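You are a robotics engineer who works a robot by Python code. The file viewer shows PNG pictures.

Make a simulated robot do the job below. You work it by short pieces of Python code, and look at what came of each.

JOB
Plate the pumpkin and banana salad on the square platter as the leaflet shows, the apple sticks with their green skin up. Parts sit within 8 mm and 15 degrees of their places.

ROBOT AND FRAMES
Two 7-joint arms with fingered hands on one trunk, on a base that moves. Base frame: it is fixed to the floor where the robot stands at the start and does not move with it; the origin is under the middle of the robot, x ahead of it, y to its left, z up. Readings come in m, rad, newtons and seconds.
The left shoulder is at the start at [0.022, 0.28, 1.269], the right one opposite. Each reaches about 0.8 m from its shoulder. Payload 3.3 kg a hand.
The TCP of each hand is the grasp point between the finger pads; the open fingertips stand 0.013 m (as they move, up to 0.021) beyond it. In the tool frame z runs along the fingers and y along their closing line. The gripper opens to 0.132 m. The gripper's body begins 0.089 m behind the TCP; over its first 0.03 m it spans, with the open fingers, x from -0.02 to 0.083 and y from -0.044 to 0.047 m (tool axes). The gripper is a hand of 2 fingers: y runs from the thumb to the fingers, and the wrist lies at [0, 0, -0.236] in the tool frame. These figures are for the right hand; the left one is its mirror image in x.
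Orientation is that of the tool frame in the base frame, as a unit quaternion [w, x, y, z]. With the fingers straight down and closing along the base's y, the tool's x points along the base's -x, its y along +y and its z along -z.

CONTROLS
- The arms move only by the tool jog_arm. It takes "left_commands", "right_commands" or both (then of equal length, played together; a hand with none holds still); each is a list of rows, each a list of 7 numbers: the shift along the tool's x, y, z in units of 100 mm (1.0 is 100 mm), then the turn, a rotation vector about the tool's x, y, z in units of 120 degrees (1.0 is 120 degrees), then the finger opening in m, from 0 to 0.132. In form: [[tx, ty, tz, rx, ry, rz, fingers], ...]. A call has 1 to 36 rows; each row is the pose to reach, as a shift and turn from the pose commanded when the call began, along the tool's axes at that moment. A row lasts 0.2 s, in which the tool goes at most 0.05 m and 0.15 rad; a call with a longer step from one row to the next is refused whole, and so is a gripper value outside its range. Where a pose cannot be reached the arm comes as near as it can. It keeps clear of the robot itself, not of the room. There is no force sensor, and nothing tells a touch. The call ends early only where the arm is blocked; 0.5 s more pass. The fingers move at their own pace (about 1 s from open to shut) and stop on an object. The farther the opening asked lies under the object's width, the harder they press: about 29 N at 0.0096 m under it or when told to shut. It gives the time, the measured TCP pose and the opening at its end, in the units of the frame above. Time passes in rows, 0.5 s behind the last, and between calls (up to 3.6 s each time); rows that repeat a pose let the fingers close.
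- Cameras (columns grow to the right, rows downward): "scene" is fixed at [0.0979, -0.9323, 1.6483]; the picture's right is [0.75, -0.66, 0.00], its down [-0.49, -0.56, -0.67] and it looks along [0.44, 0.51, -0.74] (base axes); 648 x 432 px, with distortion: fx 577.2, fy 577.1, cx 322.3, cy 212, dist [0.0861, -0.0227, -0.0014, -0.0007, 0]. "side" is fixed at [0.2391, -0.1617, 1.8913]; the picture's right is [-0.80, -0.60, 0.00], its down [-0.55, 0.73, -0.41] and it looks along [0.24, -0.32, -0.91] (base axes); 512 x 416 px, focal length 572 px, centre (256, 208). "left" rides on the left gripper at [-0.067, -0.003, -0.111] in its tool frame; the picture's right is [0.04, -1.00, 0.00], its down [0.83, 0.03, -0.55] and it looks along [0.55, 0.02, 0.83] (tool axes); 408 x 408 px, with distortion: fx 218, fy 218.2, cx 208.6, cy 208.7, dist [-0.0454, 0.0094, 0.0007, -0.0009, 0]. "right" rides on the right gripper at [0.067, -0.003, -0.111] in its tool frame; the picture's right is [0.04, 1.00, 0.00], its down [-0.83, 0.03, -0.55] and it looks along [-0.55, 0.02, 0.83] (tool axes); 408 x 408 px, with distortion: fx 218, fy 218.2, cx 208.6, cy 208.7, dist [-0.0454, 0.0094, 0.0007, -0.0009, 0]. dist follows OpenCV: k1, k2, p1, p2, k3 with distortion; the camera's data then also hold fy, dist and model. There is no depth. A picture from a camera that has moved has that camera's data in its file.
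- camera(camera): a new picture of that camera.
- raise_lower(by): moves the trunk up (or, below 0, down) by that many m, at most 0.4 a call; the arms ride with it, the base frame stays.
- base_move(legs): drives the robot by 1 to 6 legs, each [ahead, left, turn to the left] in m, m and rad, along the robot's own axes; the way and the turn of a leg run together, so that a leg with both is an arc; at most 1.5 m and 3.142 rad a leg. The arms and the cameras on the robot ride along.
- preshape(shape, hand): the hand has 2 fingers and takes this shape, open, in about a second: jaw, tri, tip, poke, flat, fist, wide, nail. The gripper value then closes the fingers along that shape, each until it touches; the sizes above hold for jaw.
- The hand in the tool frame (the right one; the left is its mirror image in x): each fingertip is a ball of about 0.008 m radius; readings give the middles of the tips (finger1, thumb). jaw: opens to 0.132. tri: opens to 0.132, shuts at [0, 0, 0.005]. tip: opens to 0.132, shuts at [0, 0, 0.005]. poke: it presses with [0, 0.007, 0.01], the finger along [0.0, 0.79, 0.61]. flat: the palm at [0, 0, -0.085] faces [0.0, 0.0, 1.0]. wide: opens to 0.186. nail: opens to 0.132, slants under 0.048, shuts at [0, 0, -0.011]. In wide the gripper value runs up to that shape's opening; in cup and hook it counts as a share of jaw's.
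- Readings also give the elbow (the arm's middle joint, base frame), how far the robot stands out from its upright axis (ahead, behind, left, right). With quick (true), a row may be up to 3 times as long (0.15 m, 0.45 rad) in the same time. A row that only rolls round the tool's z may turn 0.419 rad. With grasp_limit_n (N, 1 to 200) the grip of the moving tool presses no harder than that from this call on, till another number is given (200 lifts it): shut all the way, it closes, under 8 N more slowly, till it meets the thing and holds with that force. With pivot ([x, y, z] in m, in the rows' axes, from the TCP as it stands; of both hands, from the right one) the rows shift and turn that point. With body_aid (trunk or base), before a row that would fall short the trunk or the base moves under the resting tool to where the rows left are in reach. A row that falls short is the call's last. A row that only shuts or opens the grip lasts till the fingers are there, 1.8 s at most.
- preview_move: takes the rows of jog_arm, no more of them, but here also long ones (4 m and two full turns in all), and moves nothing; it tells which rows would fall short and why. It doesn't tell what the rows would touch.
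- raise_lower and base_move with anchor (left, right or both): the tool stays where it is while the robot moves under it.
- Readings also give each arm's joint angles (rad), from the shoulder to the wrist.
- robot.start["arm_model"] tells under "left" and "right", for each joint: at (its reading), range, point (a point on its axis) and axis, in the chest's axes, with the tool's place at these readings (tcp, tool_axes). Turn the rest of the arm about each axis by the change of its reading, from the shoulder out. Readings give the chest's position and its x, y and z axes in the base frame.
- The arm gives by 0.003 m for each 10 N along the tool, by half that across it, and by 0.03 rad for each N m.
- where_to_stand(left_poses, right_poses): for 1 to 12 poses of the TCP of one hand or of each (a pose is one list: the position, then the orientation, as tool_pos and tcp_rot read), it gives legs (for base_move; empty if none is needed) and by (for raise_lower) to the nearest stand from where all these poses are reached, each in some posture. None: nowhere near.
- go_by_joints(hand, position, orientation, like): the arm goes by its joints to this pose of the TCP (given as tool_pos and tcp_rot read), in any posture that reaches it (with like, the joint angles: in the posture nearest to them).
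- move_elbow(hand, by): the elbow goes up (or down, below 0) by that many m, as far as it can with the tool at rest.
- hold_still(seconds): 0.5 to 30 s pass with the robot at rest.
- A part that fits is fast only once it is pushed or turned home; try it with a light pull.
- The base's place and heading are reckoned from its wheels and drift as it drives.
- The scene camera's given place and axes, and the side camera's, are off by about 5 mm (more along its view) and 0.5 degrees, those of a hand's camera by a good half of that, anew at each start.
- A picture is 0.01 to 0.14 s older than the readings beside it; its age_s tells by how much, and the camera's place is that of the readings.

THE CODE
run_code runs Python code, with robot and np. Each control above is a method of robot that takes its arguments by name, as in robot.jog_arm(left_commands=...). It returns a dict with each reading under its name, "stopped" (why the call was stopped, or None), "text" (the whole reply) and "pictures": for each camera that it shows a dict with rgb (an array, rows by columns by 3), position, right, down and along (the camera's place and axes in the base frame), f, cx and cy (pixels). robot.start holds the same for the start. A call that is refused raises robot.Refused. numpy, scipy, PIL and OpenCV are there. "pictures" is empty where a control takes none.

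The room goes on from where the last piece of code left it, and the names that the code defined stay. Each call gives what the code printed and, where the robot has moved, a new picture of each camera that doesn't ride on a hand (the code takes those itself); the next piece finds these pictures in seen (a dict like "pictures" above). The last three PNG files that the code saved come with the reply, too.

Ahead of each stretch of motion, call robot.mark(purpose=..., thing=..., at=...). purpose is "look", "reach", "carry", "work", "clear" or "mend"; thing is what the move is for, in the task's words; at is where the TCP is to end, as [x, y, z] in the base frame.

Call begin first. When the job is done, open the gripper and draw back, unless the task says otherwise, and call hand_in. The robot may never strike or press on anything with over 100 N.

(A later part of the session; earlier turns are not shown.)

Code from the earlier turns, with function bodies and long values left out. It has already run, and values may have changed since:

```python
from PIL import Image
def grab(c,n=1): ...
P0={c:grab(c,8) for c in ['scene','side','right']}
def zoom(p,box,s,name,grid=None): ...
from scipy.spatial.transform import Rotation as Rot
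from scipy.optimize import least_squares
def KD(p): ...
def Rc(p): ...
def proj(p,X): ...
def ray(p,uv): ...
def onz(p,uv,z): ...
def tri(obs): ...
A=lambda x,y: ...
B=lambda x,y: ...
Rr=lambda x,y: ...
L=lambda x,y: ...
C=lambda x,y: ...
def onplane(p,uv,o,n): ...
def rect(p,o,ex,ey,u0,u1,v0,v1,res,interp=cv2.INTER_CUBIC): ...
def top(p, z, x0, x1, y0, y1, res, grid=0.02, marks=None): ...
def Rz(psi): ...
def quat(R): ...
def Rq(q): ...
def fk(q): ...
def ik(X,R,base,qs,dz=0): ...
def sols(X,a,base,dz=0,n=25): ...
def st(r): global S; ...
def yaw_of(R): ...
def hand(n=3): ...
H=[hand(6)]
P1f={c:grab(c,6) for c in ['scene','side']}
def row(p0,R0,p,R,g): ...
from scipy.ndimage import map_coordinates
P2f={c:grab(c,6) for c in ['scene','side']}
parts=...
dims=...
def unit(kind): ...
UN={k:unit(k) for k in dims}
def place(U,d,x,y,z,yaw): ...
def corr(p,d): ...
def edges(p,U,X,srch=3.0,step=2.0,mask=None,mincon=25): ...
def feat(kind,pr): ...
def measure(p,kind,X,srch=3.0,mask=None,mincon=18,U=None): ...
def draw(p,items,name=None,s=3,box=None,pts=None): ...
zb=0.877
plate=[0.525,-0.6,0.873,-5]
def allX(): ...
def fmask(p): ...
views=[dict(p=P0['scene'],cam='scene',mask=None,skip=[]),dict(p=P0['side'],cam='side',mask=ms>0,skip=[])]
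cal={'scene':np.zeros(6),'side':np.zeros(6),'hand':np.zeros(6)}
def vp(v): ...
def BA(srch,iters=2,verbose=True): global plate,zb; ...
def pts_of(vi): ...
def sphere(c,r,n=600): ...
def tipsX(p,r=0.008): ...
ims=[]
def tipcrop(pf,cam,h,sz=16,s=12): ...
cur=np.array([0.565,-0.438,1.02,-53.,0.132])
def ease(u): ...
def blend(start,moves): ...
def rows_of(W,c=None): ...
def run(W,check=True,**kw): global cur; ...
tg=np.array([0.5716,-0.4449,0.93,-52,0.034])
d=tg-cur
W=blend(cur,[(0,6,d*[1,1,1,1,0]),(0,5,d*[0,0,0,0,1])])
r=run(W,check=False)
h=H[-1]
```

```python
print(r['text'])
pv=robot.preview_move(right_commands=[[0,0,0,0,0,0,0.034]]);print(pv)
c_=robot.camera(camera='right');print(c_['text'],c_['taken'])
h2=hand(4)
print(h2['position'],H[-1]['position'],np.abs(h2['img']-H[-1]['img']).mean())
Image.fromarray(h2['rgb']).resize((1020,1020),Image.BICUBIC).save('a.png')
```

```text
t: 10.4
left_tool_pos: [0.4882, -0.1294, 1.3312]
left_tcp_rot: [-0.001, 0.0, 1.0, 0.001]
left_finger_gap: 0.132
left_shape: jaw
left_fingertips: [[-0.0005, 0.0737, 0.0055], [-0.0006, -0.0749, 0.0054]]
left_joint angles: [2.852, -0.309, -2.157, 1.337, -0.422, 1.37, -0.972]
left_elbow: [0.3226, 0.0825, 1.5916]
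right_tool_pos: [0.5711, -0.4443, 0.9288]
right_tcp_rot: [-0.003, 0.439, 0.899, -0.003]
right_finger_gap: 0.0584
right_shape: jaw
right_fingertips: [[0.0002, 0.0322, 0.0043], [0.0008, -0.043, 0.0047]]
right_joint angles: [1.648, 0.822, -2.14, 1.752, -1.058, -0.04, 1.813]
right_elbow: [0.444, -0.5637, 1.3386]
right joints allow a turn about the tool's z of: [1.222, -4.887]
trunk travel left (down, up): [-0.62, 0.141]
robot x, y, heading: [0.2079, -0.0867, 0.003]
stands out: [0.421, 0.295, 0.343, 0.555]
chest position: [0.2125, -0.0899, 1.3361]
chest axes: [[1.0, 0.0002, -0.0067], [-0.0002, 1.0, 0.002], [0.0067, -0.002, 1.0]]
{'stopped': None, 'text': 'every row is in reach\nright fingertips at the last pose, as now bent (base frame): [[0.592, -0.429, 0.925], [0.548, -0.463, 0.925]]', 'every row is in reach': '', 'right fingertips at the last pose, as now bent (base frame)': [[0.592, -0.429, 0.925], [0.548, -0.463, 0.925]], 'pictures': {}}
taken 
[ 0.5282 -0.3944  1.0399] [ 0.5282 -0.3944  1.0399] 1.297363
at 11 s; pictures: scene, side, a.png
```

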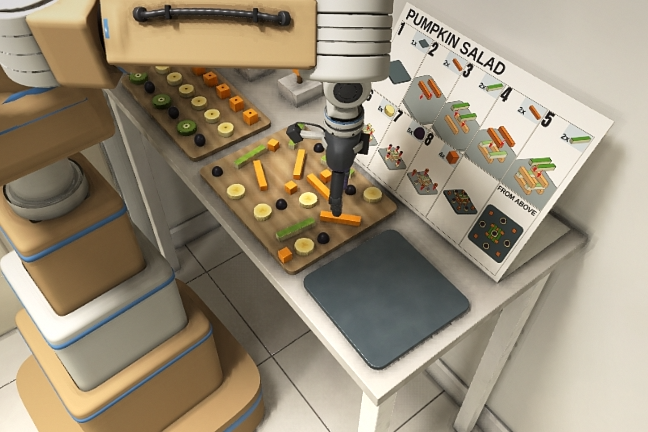

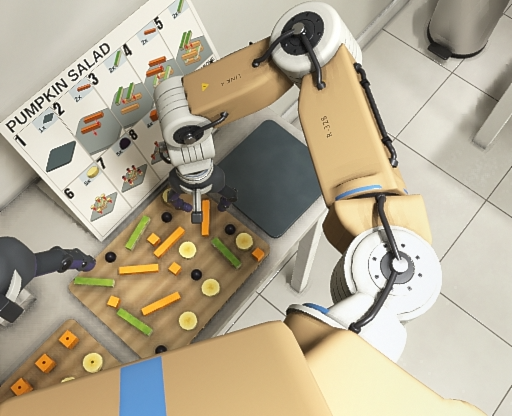

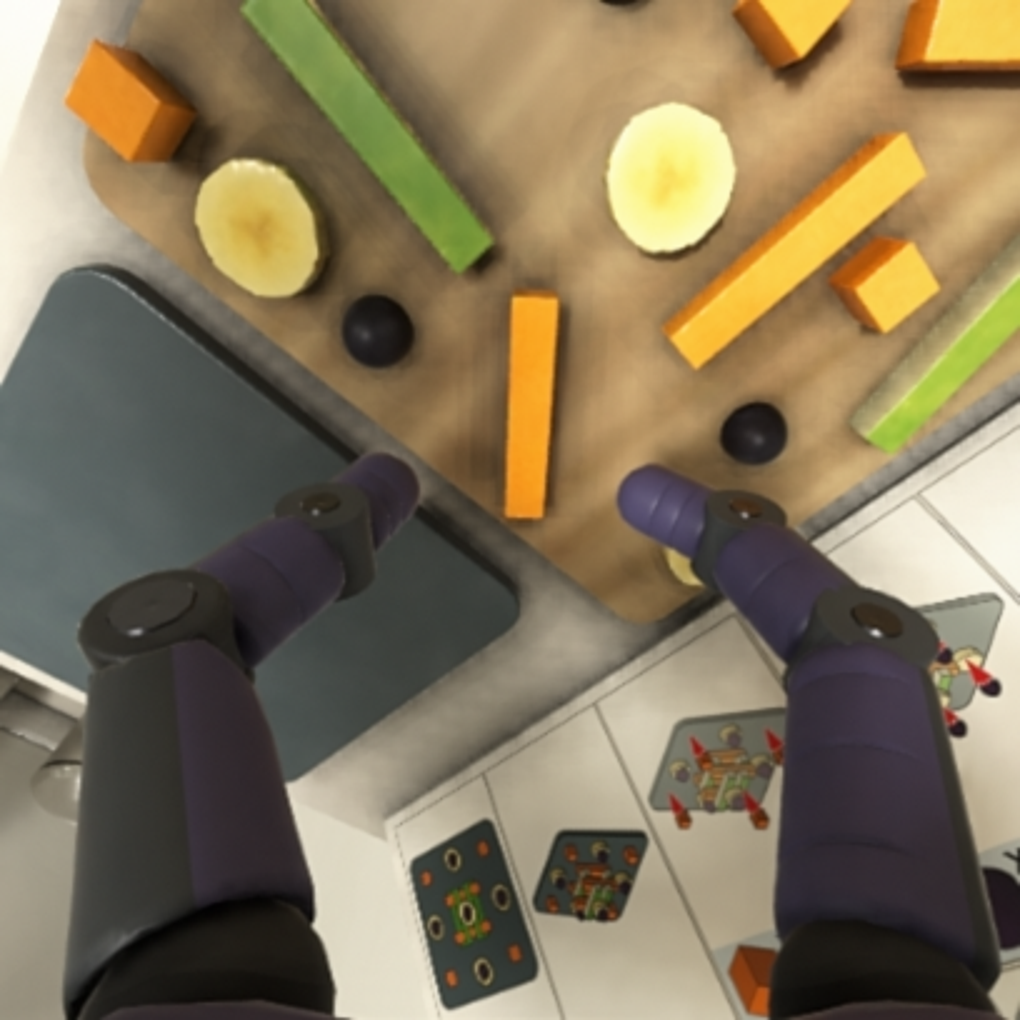

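```python
print(h2['age_s'],H[-1]['age_s'])
r=robot.hold_still(seconds=0.5);st(r)
H[-1]=hand(6);P3f={c:grab(c,6) for c in ['scene','side']}
h=H[-1];print(h['R'].T@(h['position']-h['tcp']),h['age_s'],h['position'])
draw(h,tipsX(h),'a.png',6,(120,150,300,260))
```

```text
0.104 0.104
t 11.2 stopped None pos [0.5712, -0.4445, 0.929] yaw -52.1 tilt 0.32 gap 0.0269 tips [[-0.0005, 0.013, 0.002], [0.0004, -0.0199, 0.0038]] q [1.648, 0.824, -2.14, 1.752, -1.058, -0.04, 1.813]
[ 0.0662 -0.0037 -0.1109] 0.116 [ 0.5282 -0.3944  1.04  ]
at 11 s; pictures: scene, side, a.png
```

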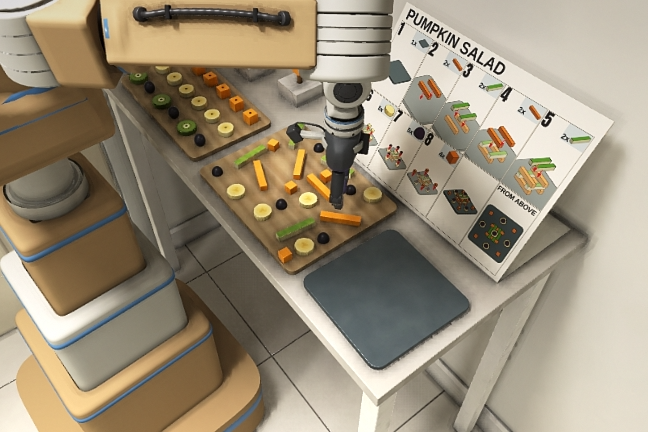

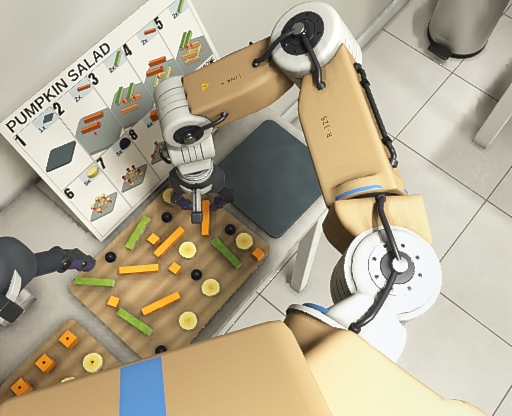

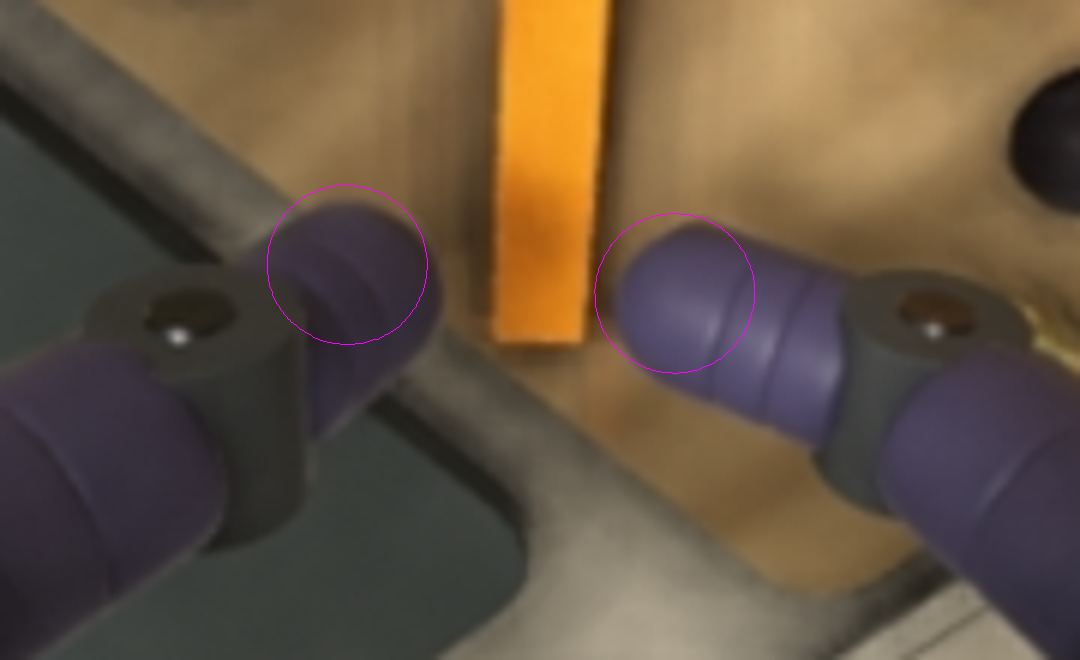

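```python
def tips_now():
    pv=robot.preview_move(right_commands=[[0,0,0,0,0,0,float(cur[4])]])
    T=np.array(pv['right fingertips at the last pose, as now bent (base frame)'])
    return (T-cur[:3])@Rz(cur[3])
print(tips_now())
r=robot.hold_still(seconds=1.0);st(r);print(tips_now())
H[-1]=hand(6);P3f={c:grab(c,6) for c in ['scene','side']}
h=H[-1];print(h['R'].T@(h['position']-h['tcp']),h['age_s'],h['position'])
draw(h,tipsX(h),'a.png',3,(0,120,408,408))
zoom(P3f['side'],(150,150,260,240),10,'b.png')
```

```text
[[-0.0001  0.0195  0.004 ]
 [ 0.0003 -0.0233  0.004 ]]
t 12.3 stopped None pos [0.5712, -0.4445, 0.929] yaw -52.1 tilt 0.32 gap 0.0337 tips [[0.0004, 0.0243, 0.0049], [0.0002, -0.0265, 0.0047]] q [1.648, 0.824, -2.14, 1.752, -1.058, -0.04, 1.813]
[[-0.0002  0.0245  0.005 ]
 [-0.     -0.0261  0.005 ]]
[ 0.0662 -0.0037 -0.1109] 0.119 [ 0.5282 -0.3944  1.04  ]
at 12 s; pictures: scene, side, a.png, b.png
```

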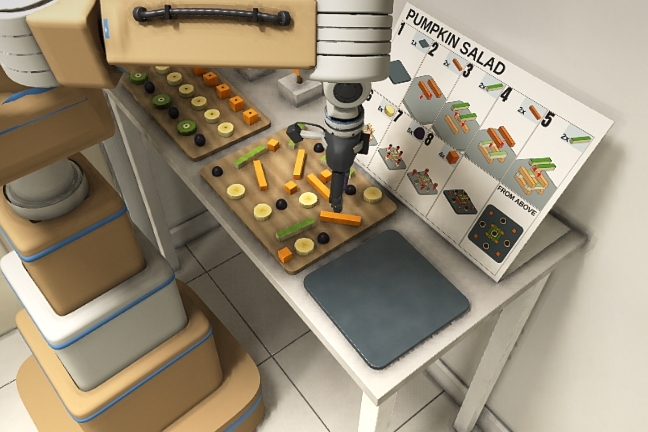

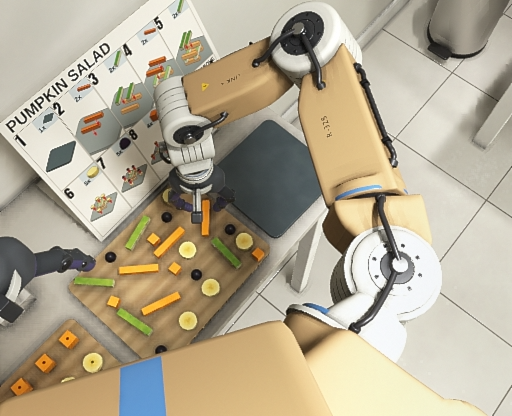

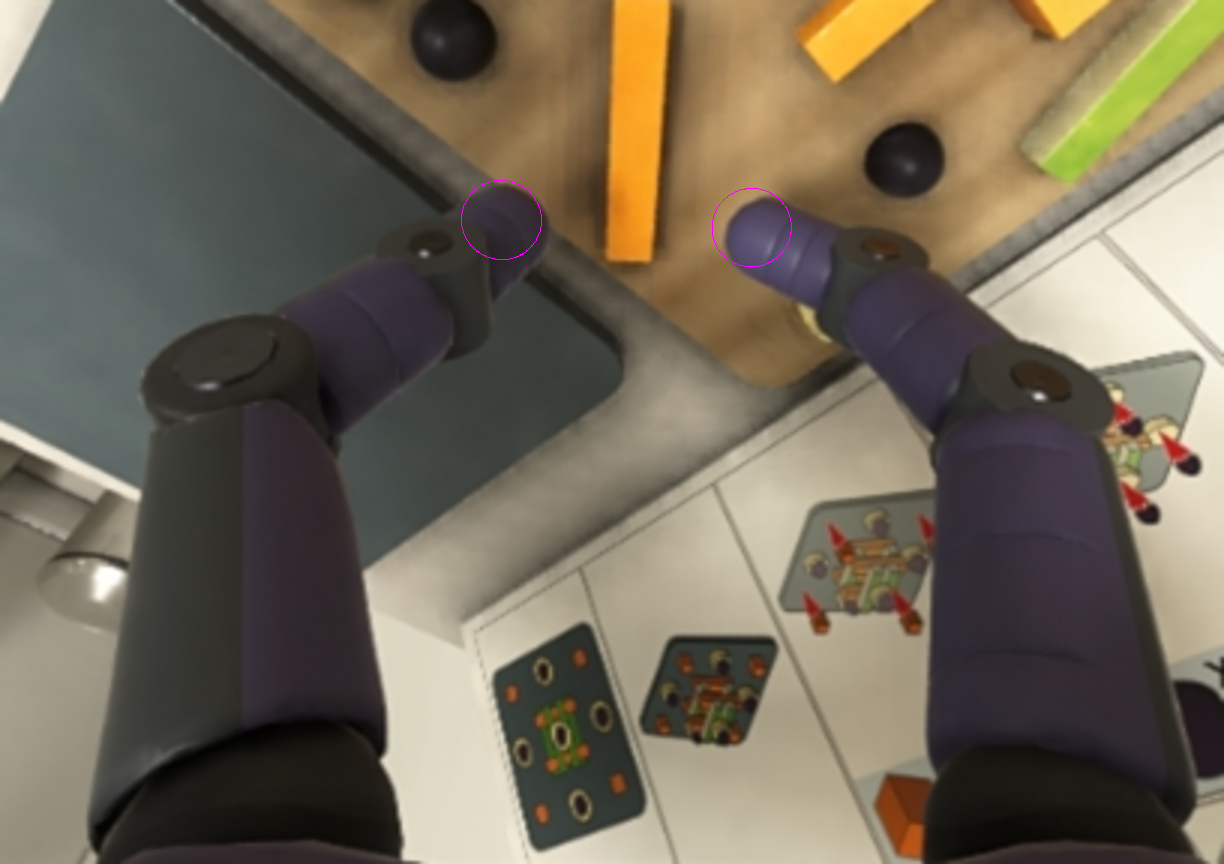

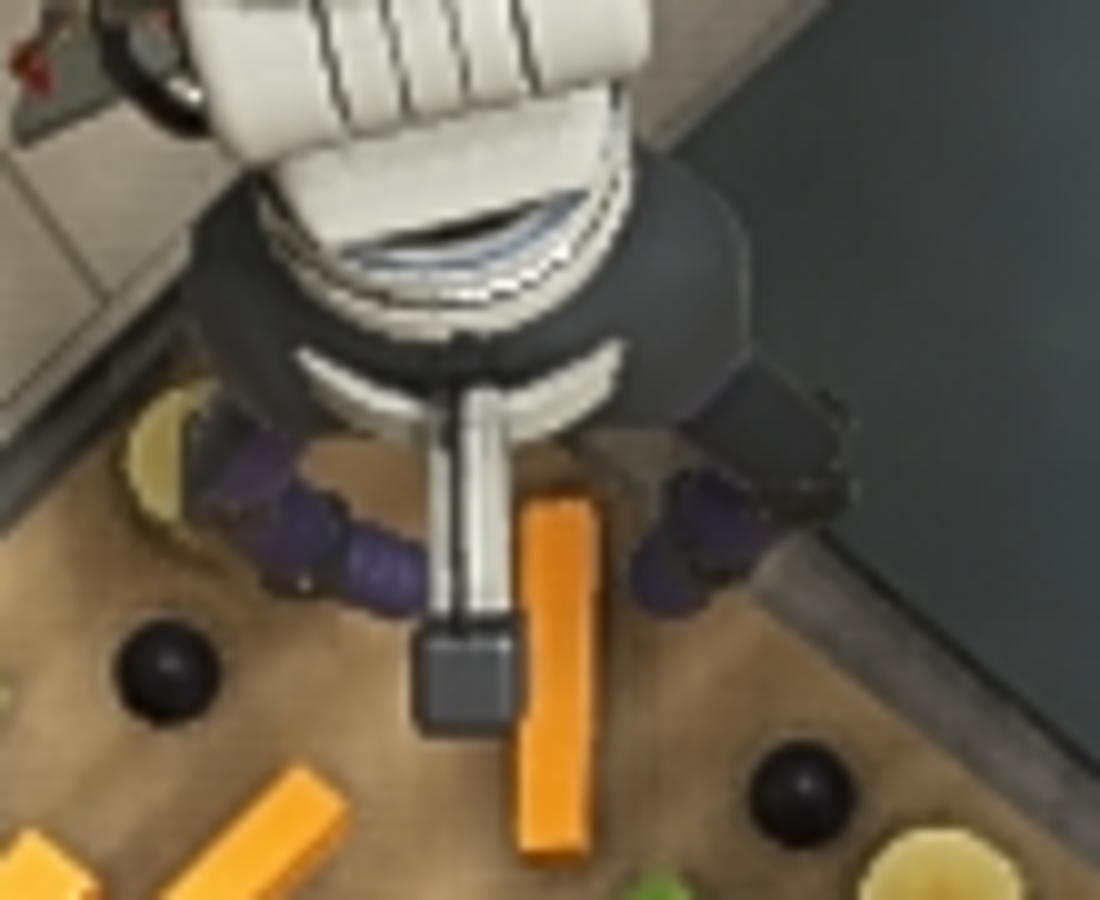

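```python
UN['stick']=unit('apple');UN['cube']=unit('apple')
def feat(kind,pr):
    R_,G_,B_=pr[...,0],pr[...,1],pr[...,2];s=R_+G_+B_+30
    if kind in('stick','cube'): return 0.6*R_+0.6*G_-0.2*B_
    if kind=='apple': return (G_-R_)*1.5+(G_-B_)*0.8
    if kind=='ban': return G_
    if kind in('grape','plate','tip'): return -R_
views.append(dict(p=H[3],cam='hand',mask=fmask(H[3]),skip=[],d=np.zeros(6)))
def BA(srch,iters=2,verbose=True,tipobs=[]):
    global zb,plate
    names=list(parts)
    for it in range(iters):
        obs=[]
        for vi,v in enumerate(views):
            p=vp(v)
            for k in names+['plate']:
                if k in v['skip']: continue
                if k=='plate': kind='plate';X=place(UN[kind],dims[kind],*plate)
                else: kind,x,y,a=parts[k];X=place(UN[kind],dims[kind],x,y,zb,a)
                m=measure(p,kind,X,srch,v['mask'])
                if m: obs.append((vi,k,kind)+m)
        def pack():
            return np.r_[np.ravel([parts[k][1:] for k in names]),zb,plate,dims['stick'],dims['apple'],dims['ban'][1:],dims['grape'][1:],dims['cube'][1:],dims['plate'][1:],cal['scene'],cal['side'],cal['hand'],np.ravel([v['d'] for v in views]),[bias[k] for k in sorted(bias)]]
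        def unpack(z):
            global zb,plate
            i=0
            for k in names: parts[k][1:]=list(z[i:i+3]);i+=3
            zb=z[i];plate=list(z[i+1:i+5]);i+=5
            dims['stick']=list(z[i:i+3]);dims['apple']=list(z[i+3:i+6]);i+=6
            for k in('ban','grape','cube','plate'): dims[k]=[z[i],z[i],z[i+1]];i+=2
            for c in('scene','side','hand'): cal[c]=z[i:i+6].copy();i+=6
            for v in views: v['d']=z[i:i+6].copy();i+=6
            for k in sorted(bias): bias[k]=z[i];i+=1
        z0=pack()
        def res(z,split=False):
            unpack(z);ps=[vp(v) for v in views];XX=[[] for v in views];MM=[[] for v in views];NN=[[] for v in views]
            for vi,k,kind,Us,m,n in obs:
                X=place(Us,dims[kind],*plate) if k=='plate' else place(Us,dims[kind],parts[k][1],parts[k][2],zb,parts[k][3])
                XX[vi].append(X);MM[vi].append(m+n*bias[kind]);NN[vi].append(n)
            out=[((proj(ps[vi],np.vstack(XX[vi]))-np.vstack(MM[vi]))*np.vstack(NN[vi])).sum(1) for vi in range(len(views))]
            if split: return out
            out=np.concatenate(out); out=np.sign(out)*np.sqrt(2*0.09*(np.sqrt(1+out**2/0.09)-1))/0.6
            pri=[cal['scene']/np.r_[.006,.006,.012,[.009]*3],cal['side']/np.r_[.006,.006,.012,[.009]*3],cal['hand']/np.r_[.003,.003,.006,[.005]*3]]
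            for v in views: pri.append(v['d']/(np.r_[[1e-5]*6] if v['cam']!='hand' else np.r_[[.004]*3,[.005]*3] if v.get('pre') else np.r_[[.0006]*3,[.002]*3]))
            pri.append([parts[k][3]/10 for k in names if parts[k][0] in('ban','grape')]);pri.append([(dims['plate'][2]-0.006)/0.003,(dims['cube'][2]-dims['cube'][0])/0.0003,(dims['stick'][2]-dims['stick'][1])/0.001,(dims['stick'][2]-dims['apple'][2])/0.001])
            pri.append([bias[k]/0.5 for k in bias])
            for pp,cam,X,uv,sg in tipobs: pri.append((proj(corr(pp,cal[cam]),X)[0]-uv)/sg)
            return np.r_[out,np.concatenate(pri)]
        s=least_squares(res,z0,x_scale='jac',max_nfev=8); r_=res(s.x,True)
    if verbose:
        print('rms',[round(float(np.median(np.abs(a))),2) for a in r_],[len(a) for a in r_]);print('zb',zb,'plate',np.array(plate));print({k:np.round(np.array(v)*1000,1) for k,v in dims.items()});print(cal,bias);print(np.array([v['d'] for v in views[2:]]))
        Cv=np.linalg.pinv(s.jac.T@s.jac);n0=3*len(names);print('sd zb',Cv[n0,n0]**.5,'hand',np.diag(Cv)[n0+31:n0+37]**.5)
    return obs,s
bias={k:0. for k in dims}
dims['stick']=[.071,.012,.012];dims['apple']=[.071,.012,.012];dims['cube']=[.016]*3
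BA(5,2,False);obs,s_=BA(2,2)
for k,v in parts.items(): print(k,np.array(v[1:]))
draw(vp(views[5]),allX()+tipsX(H[3]),'b.png',3,(0,0,408,300),pts_of(5))
Image.fromarray(np.vstack([np.hstack([tipcrop(pf,c,h) for c in('scene','side')]) for pf,h in((P1f,H[1]),(P2f,H[2]),(P3f,H[3]))])).save('a.png')
```

```text
rms [0.11, 0.08, 0.09, 0.1, 0.08, 0.1] [636, 690, 514, 748, 870, 806]
zb 0.8684486846530195 plate [ 0.5254 -0.6032  0.8647 -5.7705]
{'stick': array([71.5, 12.8, 12.7]), 'apple': array([71.5, 12.8, 12.8]), 'ban': array([32.1, 32.1, 10.8]), 'grape': array([21.6, 21.6, 14.4]), 'cube': array([16.6, 16.6, 16.8]), 'plate': array([199.4, 199.4,   6.1])}
{'scene': array([ 0.0007,  0.0038,  0.0068, -0.0034,  0.0054, -0.0032]), 'side': array([ 0.0012,  0.001 , -0.0064, -0.0014,  0.004 ,  0.0024]), 'hand': array([-0.0029,  0.002 ,  0.0017,  0.0037,  0.0028,  0.001 ])} {'stick': np.float64(-0.1378986836679828), 'apple': np.float64(-0.03878001350889316), 'ban': np.float64(-0.13932275910682296), 'grape': np.float64(0.1612765154383423), 'cube': np.float64(-0.14929327960433303), 'plate': np.float64(-0.04804792585330639)}
[[ 0.0013 -0.001   0.0003  0.0013 -0.0003  0.0005]
 [-0.      0.0001  0.0002  0.0016 -0.0011 -0.0001]
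 [ 0.      0.0008  0.0002 -0.001   0.0003  0.    ]
 [-0.0001 -0.0009 -0.0004 -0.0003  0.0014  0.0002]]
sd zb 0.003812126872047627 hand [0.0011 0.0021 0.0031 0.0017 0.0023 0.0031]
P1 [  0.5706  -0.4463 -52.1006]
P2 [  0.5942  -0.3662 -94.5732]
P3 [ 0.6043 -0.2915 41.9392]
P4 [ 0.5289 -0.2665 63.9017]
A1 [ 0.6543 -0.2232 33.0289]
A2 [  0.6554  -0.3444 -78.8056]
A3 [ 0.5453 -0.2127  3.7908]
A4 [  0.4949  -0.4143 -10.4942]
b1 [ 0.4699 -0.2719 -1.0269]
b2 [ 0.476  -0.344  -0.2196]
b3 [ 0.5563 -0.3749  3.2057]
b4 [ 0.4817 -0.4528  4.5907]
b5 [ 0.6546 -0.442  -1.4783]
g1 [ 0.4752 -0.2021  0.3752]
g2 [ 0.5146 -0.3487  1.0528]
g3 [ 0.5201 -0.4581  2.3145]
g4 [ 0.6345 -0.4041 -0.4344]
g5 [ 0.6662 -0.2777  0.8381]
C1 [ 0.5986 -0.2174 16.7475]
C2 [ 0.6203 -0.3516 -2.2941]
C3 [ 0.5509 -0.332   0.7148]
C4 [ 0.4445 -0.4477 -5.3104]
at 12 s; pictures: b.png, a.png
```

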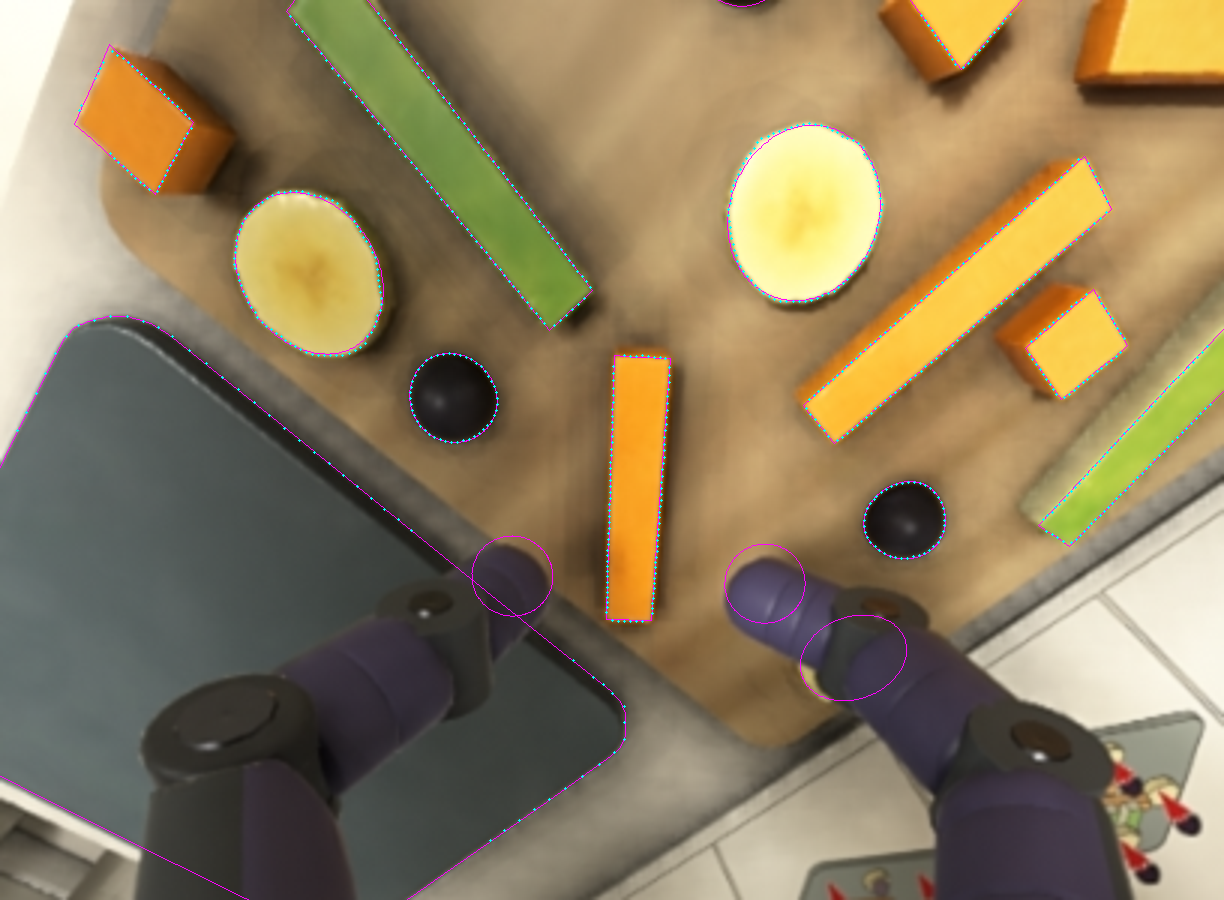

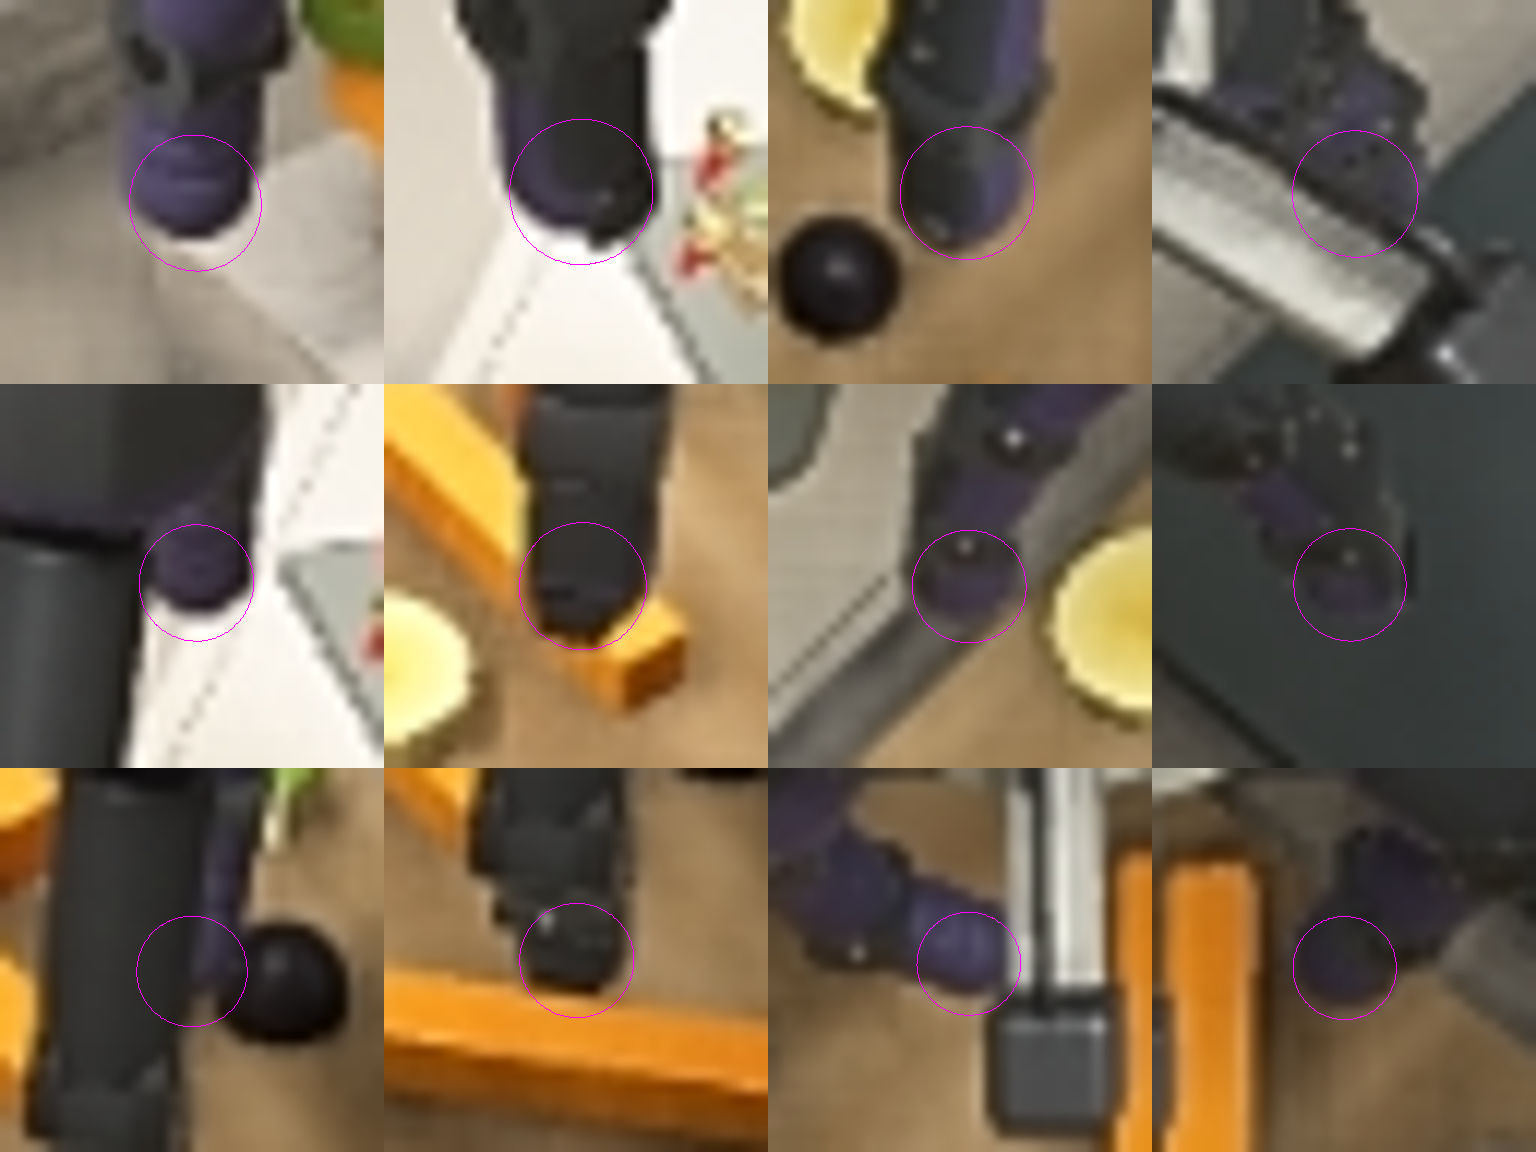

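```python
def tip_edges(p,c,a0,a1,srch=5,n=10,r=0.0075):
    # outline points of a fingertip between picture angles a0..a1 (deg, 0 right, 90 down)
    uv=proj(p,c)[0];rad=p['f']*r/((c-p['position'])@Rc(p)[2]);out=[]
    for a in np.radians(np.linspace(a0,a1,n)):
        nn=np.array([np.cos(a),np.sin(a)]);off=np.arange(max(0.5,rad-srch-1),rad+srch+1,.25);G=uv+off[:,None]*nn
        f=map_coordinates(p['img'][...,0]+p['img'][...,1],[G[:,1],G[:,0]],order=1);g=f[4:]-f[:-4];i=g.argmax()
        if 0<i<len(g)-1 and g[i]>20:
            w=np.clip(g[max(0,i-3):i+4]-g[i]*.6,0,None);out.append(uv+nn*(w@off[2:-2][max(0,i-3):i+4]/w.sum()))
    return np.array(out)
TO=[]
def addtip(p,cam,h,k,a0,a1,srch,vi=None):
    c=h['tcp']+h['R']@h['tips'][k]
    e=tip_edges(corr(p,cal[cam]),c+[0,0,0.003],a0,a1,srch); TO.append((p,cam,c,e))
addtip(H[1],'hand',H[1],1,-80,10,6);addtip(H[1],'hand',H[1],0,170,260,12);addtip(H[3],'hand',H[3],1,-90,20,4);addtip(H[3],'hand',H[3],0,130,270,4)
addtip(P1f['scene'],'scene',H[1],0,20,160,2.5);addtip(P1f['scene'],'scene',H[1],1,100,170,2.5);addtip(P2f['scene'],'scene',H[2],0,20,150,2.5);addtip(P3f['scene'],'scene',H[3],1,20,160,2.5)
addtip(P1f['side'],'side',H[1],0,20,160,2.5);addtip(P2f['side'],'side',H[2],0,30,150,2.5);addtip(P3f['side'],'side',H[3],1,20,200,2.5);addtip(P3f['side'],'side',H[3],0,70,120,2.5)
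def tres(z,split=False):
    out=[]
    for p,cam,c,e in TO:
        if len(e)==0: continue
        q=corr(p,cal[cam]);q['position']=q['position']+[0,0,z[0]]
        if cam=='hand': q['position']=q['position']+p['R']@[z[2],z[3],0]
        else: q['position']=q['position']+[z[4],z[5],0]
        d=ray(q,e);v=c-q['position'];out.append((np.linalg.norm(np.cross(d,v),axis=1)-z[1])*1000)
    return out if split else np.r_[np.concatenate(out),z[2:]/0.0005]
s=least_squares(tres,[-0.004,0.0075,0,0,0,0],x_scale=1e-3,loss='soft_l1',f_scale=0.5);print(s.x*1000)
for t_,r_ in zip(TO,tres(s.x,True)): print(t_[1],r_.round(1))
```

```text
[-5.2088  8.0997  0.8395 -0.1509  0.5783  0.3289]
hand [ 1.5  1.4  1.3  1.2  1.   0.8  0.5  0.3  0.2 -0. ]
hand [-1.6 -1.4 -1.3 -1.  -0.8 -0.5 -0.3 -0.1  0.   0.4]
hand [ 0.2 -0.1 -0.4 -0.5 -0.5 -0.6 -0.7 -0.6 -0.6 -0.7]
hand [ 0.7  0.7  0.7  0.5  0.2 -0.  -0.1 -0.4 -0.3 -0.5]
scene [-0.  -0.1 -0.   0.2  0.2  0.1  0.3 -0.1  0.1  0.3]
scene [-0.1  0.   0.1  0.4  0.4  0.4  0.3  0.4  0.6  0.9]
scene [ 0.6  0.4 -0.   0.2  0.1 -0.  -0.2 -0.  -0.8 -0.9]
scene [-0.6 -0.1 -0.3  0.3 -0.  -0.1  0.2  1.1  1.1  0.3]
side [-1.1 -1.1 -0.5 -0.1  0.6  1.2  1.7  1.6  1.5  1.8]
side [-1.2  0.1  0.3  1.4  2.9 -0.7 -0.9 -0.5 -0.3]
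side [ 0.1  0.5  0.3  0.1  0.1  0.   0.2  0.2 -0.1]
side [-1.1 -1.1 -1.  -1.  -1.  -1.  -0.9 -0.7 -0.5 -0.3]
at 12 s; pictures: none, as the robot has not moved
```

```python
dz=s.x[0]
Rm=Rc(H[3])@H[3]['R']
cal['hand'][:3]+=Rm@np.array([0.0006,-0.0001,-dz])
for c in('scene','side'): cal[c][:3]+=Rc(P0[c])@np.array([0,0,dz])
zb+=dz;plate[2]+=dz
cal0=cal['hand'].copy();print(cal,zb,plate)
def intool(h,uv,x):
    p=corr(h,cal['hand']);d=ray(p,uv)[0]@h['R'];o_=(p['position']-h['tcp'])@h['R'];return o_+d*(x-o_[0])/d[0]
for nm,uv,x in [('f1 dist',(882,608),.0095),('f1 mid',(1040,740),.0125),('th dist',(430,604),.0095),('th mid',(218,716),.0125),('f1 dist rim',(927,618),.009),('f1 dist rim2',(836,600),.009)]:
    print(nm,intool(H[3],np.array(uv)/3-.5,x)*1000)
for nm,uv,x in [('open f1 dist',(892,527),.0095),('f1 mid',(942,641),.0125),('th dist',(166,503),.0095),('th mid',(128,612),.0125)]:
    print(nm,intool(H[1],np.array(uv)/2.5-.5,x)*1000)
a=rect(corr(H[3],cal['hand']),H[3]['tcp']+H[3]['R']@[0,0,0],H[3]['R'][:,1],-H[3]['R'][:,2],-0.09,0.09,-0.025,0.07,0.00015);Image.fromarray(a).save('a.png')
```

```text
{'scene': array([ 0.0007,  0.0073,  0.0107, -0.0034,  0.0054, -0.0032]), 'side': array([ 0.0012,  0.0031, -0.0016, -0.0014,  0.004 ,  0.0024]), 'hand': array([-0.003 , -0.0014,  0.0057,  0.0037,  0.0028,  0.001 ])} 0.8632399323782873 [np.float64(0.5253640110781317), np.float64(-0.6032359556667379), np.float64(0.859523714909142), np.float64(-5.770473162028694)]
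f1 dist [  9.5     38.1362 -13.718 ]
f1 mid [ 12.5     45.3823 -48.3445]
th dist [  9.5    -35.2584 -17.3073]
th mid [ 12.5    -51.8996 -48.324 ]
f1 dist rim [  9.      45.2487 -15.5569]
f1 dist rim2 [  9.      31.2711 -10.7875]
open f1 dist [  9.5     71.2438 -16.2759]
f1 mid [ 12.5     57.2646 -50.5003]
th dist [  9.5    -69.8139 -16.2706]
th mid [ 12.5    -56.3365 -49.1124]
at 12 s; pictures: a.png
```

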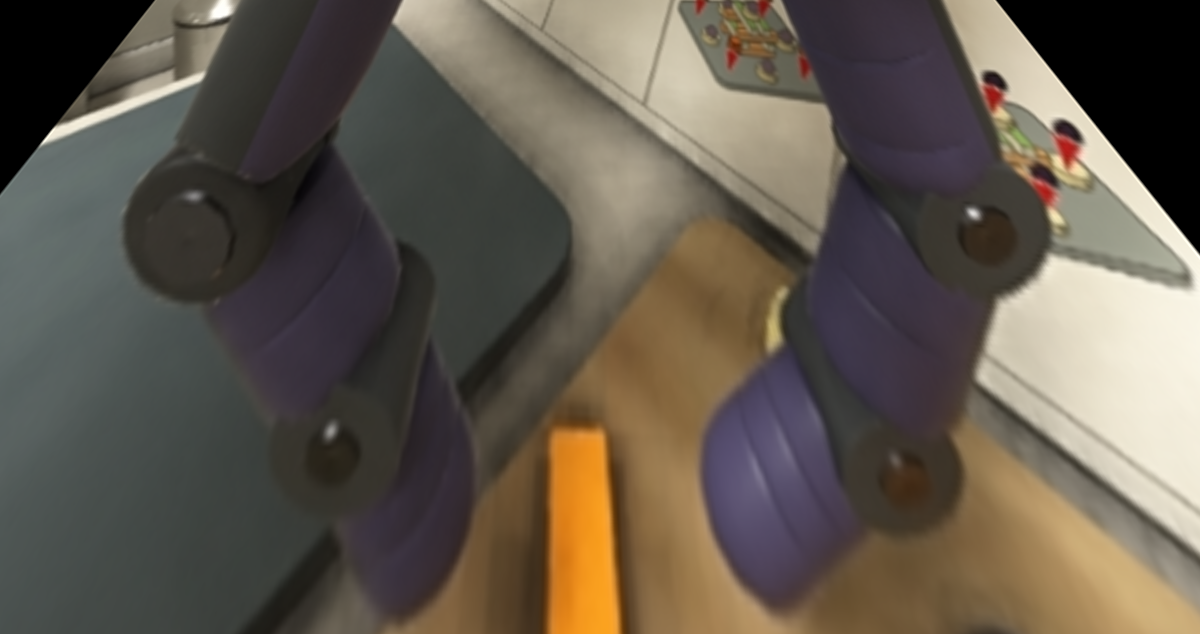

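```python
M0p=np.array([0.067,-0.003,-0.1105]);M0R=Rot.from_matrix([Rc(h)@h['R'] for h in H]).mean().as_matrix()   # rows: camera axes in tool frame
def camat(p,pos,R,mp=None,mR=None):
    q=dict(p);mp=Mp if mp is None else mp;mR=MR if mR is None else mR
    q['position']=pos+R@mp;q['right'],q['down'],q['along']=mR@R.T;q['tcp']=np.array(pos);q['R']=R;return q
MR=Rot.from_rotvec(cal['hand'][3:]).as_matrix().T@M0R
def f(z,split=False):
    out=[]
    for (p,cam,c,e),k in zip(TO[:4],(1,0,1,0)):
        q=camat(p,np.zeros(3),np.eye(3),z[:3]);d=ray(q,e);out.append((np.linalg.norm(np.cross(d,p['tips'][k]-q['position']),axis=1)-z[3])*1000)
    return out if split else np.r_[np.concatenate(out),(z[3]-0.008)/0.0003]
s2=least_squares(f,[0.065,-0.005,-0.105,0.008],x_scale=1e-3);print(s2.x*1000,[a.round(1) for a in f(s2.x,True)])
print('from BA',(M0p+M0R.T@cal['hand'][:3])*1000)
for h in H: print((h['R'].T@(corr(h,cal['hand'])['position']-h['tcp']))*1000)
```

```text
[  63.2345   -5.7851 -102.9001    8.1449] [array([ 0.1, -0. , -0.1, -0.1, -0.3, -0.3, -0.5, -0.5, -0.4, -0.4]), array([ 0.3,  0.3,  0.3,  0.3,  0.2,  0.2,  0.1,  0.1, -0. , -0. ]), array([0.4, 0.3, 0.2, 0.3, 0.4, 0.4, 0.4, 0.6, 0.6, 0.4]), array([ 0. ,  0.1,  0.1,  0. , -0.2, -0.3, -0.3, -0.5, -0.3, -0.4])]
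from BA [  64.8512   -5.8953 -104.9518]
[  65.9587   -5.0935 -103.8479]
[  65.1607   -4.4759 -103.7239]
[  64.3602   -5.6941 -103.0544]
[  64.0063   -6.5954 -105.3141]
at 12 s; pictures: none, as the robot has not moved
```

```python
Mp=s2.x[:3]*0.7+0.3*(M0p+M0R.T@cal['hand'][:3])
def toolpose(h):
    # mean of the TCP reading and the pose that the picture's own camera data imply
    R2=Rc(h).T@M0R;R=Rot.from_matrix([R2,h['R']]).mean().as_matrix()
    return 0.5*(h['tcp']+h['position']-R2@M0p),R
for v,h in zip(views[2:],H): v['p']=camat(h,*toolpose(h));v['d']=np.zeros(6)
cal['hand']=np.zeros(6)
import inspect
src_prior=np.r_[.0005,.0005,.0005,[.002]*3]
BA.__code__=BA.__code__ 
_old=np.r_
def BA2(srch,iters=2,verbose=True):
    # same fit, with the hand mount held near the tip solution
    class R_:
        def __getitem__(s,k):
            if isinstance(k,tuple) and len(k)==4 and isinstance(k[0],float) and k[:3]==(.003,.003,.006): return src_prior
            return _old[k]
    np.r_=R_()
    try: return BA(srch,iters,verbose)
    finally: np.r_=_old
obs,s_=BA2(3,3)
for k,v in parts.items(): print(k,np.array(v[1:]))
TOf=TO[4:]
def tres2(z): return np.concatenate([(np.linalg.norm(np.cross(ray(corr(p,cal[cam]),e),c+z-corr(p,cal[cam])['position']),axis=1)-0.008)*1000 for p,cam,c,e in TOf if len(e)])
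print('tips seen by the fixed cameras, offset mm',least_squares(tres2,np.zeros(3),x_scale=1e-3,loss='soft_l1',f_scale=.5).x*1000)
```

```text
rms [0.11, 0.09, 0.09, 0.1, 0.09, 0.11] [638, 686, 506, 749, 869, 806]
zb 0.8615399265826865 plate [ 0.5259 -0.6039  0.8578 -5.7476]
{'stick': array([71.7, 12.9, 12.8]), 'apple': array([71.7, 12.8, 12.8]), 'ban': array([32.3, 32.3, 10.8]), 'grape': array([21.6, 21.6, 14.5]), 'cube': array([16.6, 16.6, 16.8]), 'plate': array([200. , 200. ,   6.1])}
{'scene': array([ 0.0015,  0.008 ,  0.009 , -0.0037,  0.0051, -0.003 ]), 'side': array([ 0.0015,  0.0023, -0.0031, -0.0022,  0.0036,  0.0022]), 'hand': array([0.0001, 0.0001, 0.    , 0.0002, 0.0005, 0.0001])} {'stick': np.float64(-0.13847904547906728), 'apple': np.float64(-0.04028952990937062), 'ban': np.float64(-0.1292140988054644), 'grape': np.float64(0.15981251261052493), 'cube': np.float64(-0.15012230959227957), 'plate': np.float64(-0.040958411351212254)}
[[ 0.0013 -0.0022 -0.0005  0.0014  0.      0.0009]
 [ 0.0001  0.0002 -0.0001  0.0014 -0.0011  0.0001]
 [ 0.0002  0.0005  0.0006 -0.001   0.0006 -0.0004]
 [-0.0003 -0.0005 -0.0005 -0.0003  0.001   0.0002]]
sd zb 0.0011465411253607154 hand [0.0005 0.0005 0.0005 0.0013 0.0014 0.0017]
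P1 [  0.5712  -0.4466 -52.1003]
P2 [  0.5948  -0.3663 -94.5819]
P3 [ 0.605  -0.2913 41.9421]
P4 [ 0.5294 -0.2663 63.9095]
A1 [ 0.6551 -0.2229 33.0491]
A2 [  0.6563  -0.3444 -78.8169]
A3 [ 0.5459 -0.2123  3.7903]
A4 [  0.4953  -0.4146 -10.4903]
b1 [ 0.4702 -0.2717 -1.0458]
b2 [ 0.4764 -0.344   1.1377]
b3 [ 0.5568 -0.375   7.7374]
b4 [ 0.4821 -0.4531 -1.5323]
b5 [ 0.6554 -0.4423 -1.849 ]
g1 [ 0.4756 -0.2017 -1.3474]
g2 [ 0.515  -0.3487  1.64  ]
g3 [ 0.5206 -0.4584  2.2882]
g4 [ 0.6353 -0.4043 -0.0894]
g5 [ 0.6671 -0.2775  0.4959]
C1 [ 0.5993 -0.217  16.7712]
C2 [ 0.6211 -0.3516 -2.2828]
C3 [ 0.5515 -0.332   0.7131]
C4 [ 0.4447 -0.448  -5.2766]
tips seen by the fixed cameras, offset mm [-0.0467 -0.5974 -1.2391]
at 12 s; pictures: none, as the robot has not moved
```

```python
Mp=Mp+MR.T@cal['hand'][:3];MR=Rot.from_rotvec(cal['hand'][3:]).as_matrix().T@MR
for v,h in zip(views[2:],H): v['p']=camat(h,*toolpose(h))
cal['hand']=np.zeros(6)
ZB=0.862;ZP=0.8583
def look(n=3):
    h=hand(n);h['cmd']=cur.copy();h['est']=toolpose(h);H.append(h)
    pos,R=h['est']
    p=camat(h,np.r_[cur[:2],0.5*(pos[2]+cur[2])],Rot.from_matrix([R,Rz(cur[3])]).mean().as_matrix());p['mask']=fmask(p);p['raw']=h
    return p
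def fit(p,kind,x,y,z,a,free='xya',srch=(7,3,2),mask='auto',U=None,d=None):
    v=np.array([x,y,z,a],float);idx=['xyza'.index(c) for c in free if not(c=='a' and kind in('ban','grape'))]
    mask=p.get('mask') if isinstance(mask,str) else mask;d=dims[kind] if d is None else d;U=UN[kind] if U is None else U
    for s_ in srch:
        m=measure(p,kind,place(U,d,*v),s_,mask,U=U)
        if m is None: return v,9,0
        Us,mm,n=m;v0=v.copy()
        def f(w):
            u=v0.copy();u[idx]+=w;return np.r_[((proj(p,place(Us,d,*u))-mm)*n).sum(1)-bias.get(kind,0),w/np.array([.02,.02,.01,30])[idx]]
        s=least_squares(f,np.zeros(len(idx)),x_scale=np.array([1e-3,1e-3,1e-3,1])[idx],loss='soft_l1',f_scale=0.3);v[idx]+=s.x
    return v,float(np.median(np.abs(s.fun))),len(mm)
def locate(p,k,**kw):
    kind,x,y,a=parts[k];v,e,n=fit(p,kind,x,y,ZB,a,**kw)
    print(k,'at',v,'moved mm',((v[:2]-[x,y])*1000).round(1),'deg %.1f'%(v[3]-a),'res %.2f n %d'%(e,n));return v
p=look();v=locate(p,'P1')
YM=-0.0007  # middle between the tips, tool y
def grip_pose(v,psi,z,gap):
    return np.r_[v[:2]-YM*Rz(psi)[:2,1],z,psi,gap]
g=grip_pose(v,v[3],ZB+0.015,0.034);print(g)
robot.mark(purpose='reach',thing='pumpkin stick',at=[float(a) for a in g[:3]])
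d=g-cur
W=blend(cur,[(0,3,d*[1,1,0,1,0]),(0,6,d*[0,0,1,0,0])]);W=np.vstack([W,W[-1]*[1,1,1,1,0]])
r=run(W,grasp_limit_n=4);print(tips_now())
p=look();v=locate(p,'P1');draw(p,[place(UN['stick'],dims['stick'],*v)]+tipsX(p),'a.png',5,(100,80,320,280))
zoom(grab('scene',3),(290,160,400,250),9,'b.png')
```

```text
P1 at [  0.5722  -0.4467   0.862  -52.0812] moved mm [ 1.1 -0.1] deg 0.0 res 0.07 n 99
[  0.5728  -0.4462   0.877  -52.0812   0.034 ]
t 15.4 stopped None pos [0.5734, -0.4473, 0.8752] yaw -52.1 tilt 0.49 gap 0.012 tips [[0.0002, 0.0136, 0.0046], [-0.0004, -0.0104, 0.0045]] q [1.492, 0.777, -2.131, 1.607, -0.958, -0.08, 1.73]
   rows 7 err mm [ 0.6 -1.1 -1.8] trunk 1.3343
[[-0.0004  0.0139  0.005 ]
 [ 0.0001 -0.0111  0.004 ]]
P1 at [  0.5728  -0.4442   0.862  -52.6065] moved mm [1.7 2.4] deg -0.5 res 0.17 n 45
at 15 s; pictures: scene, side, a.png, b.png
```

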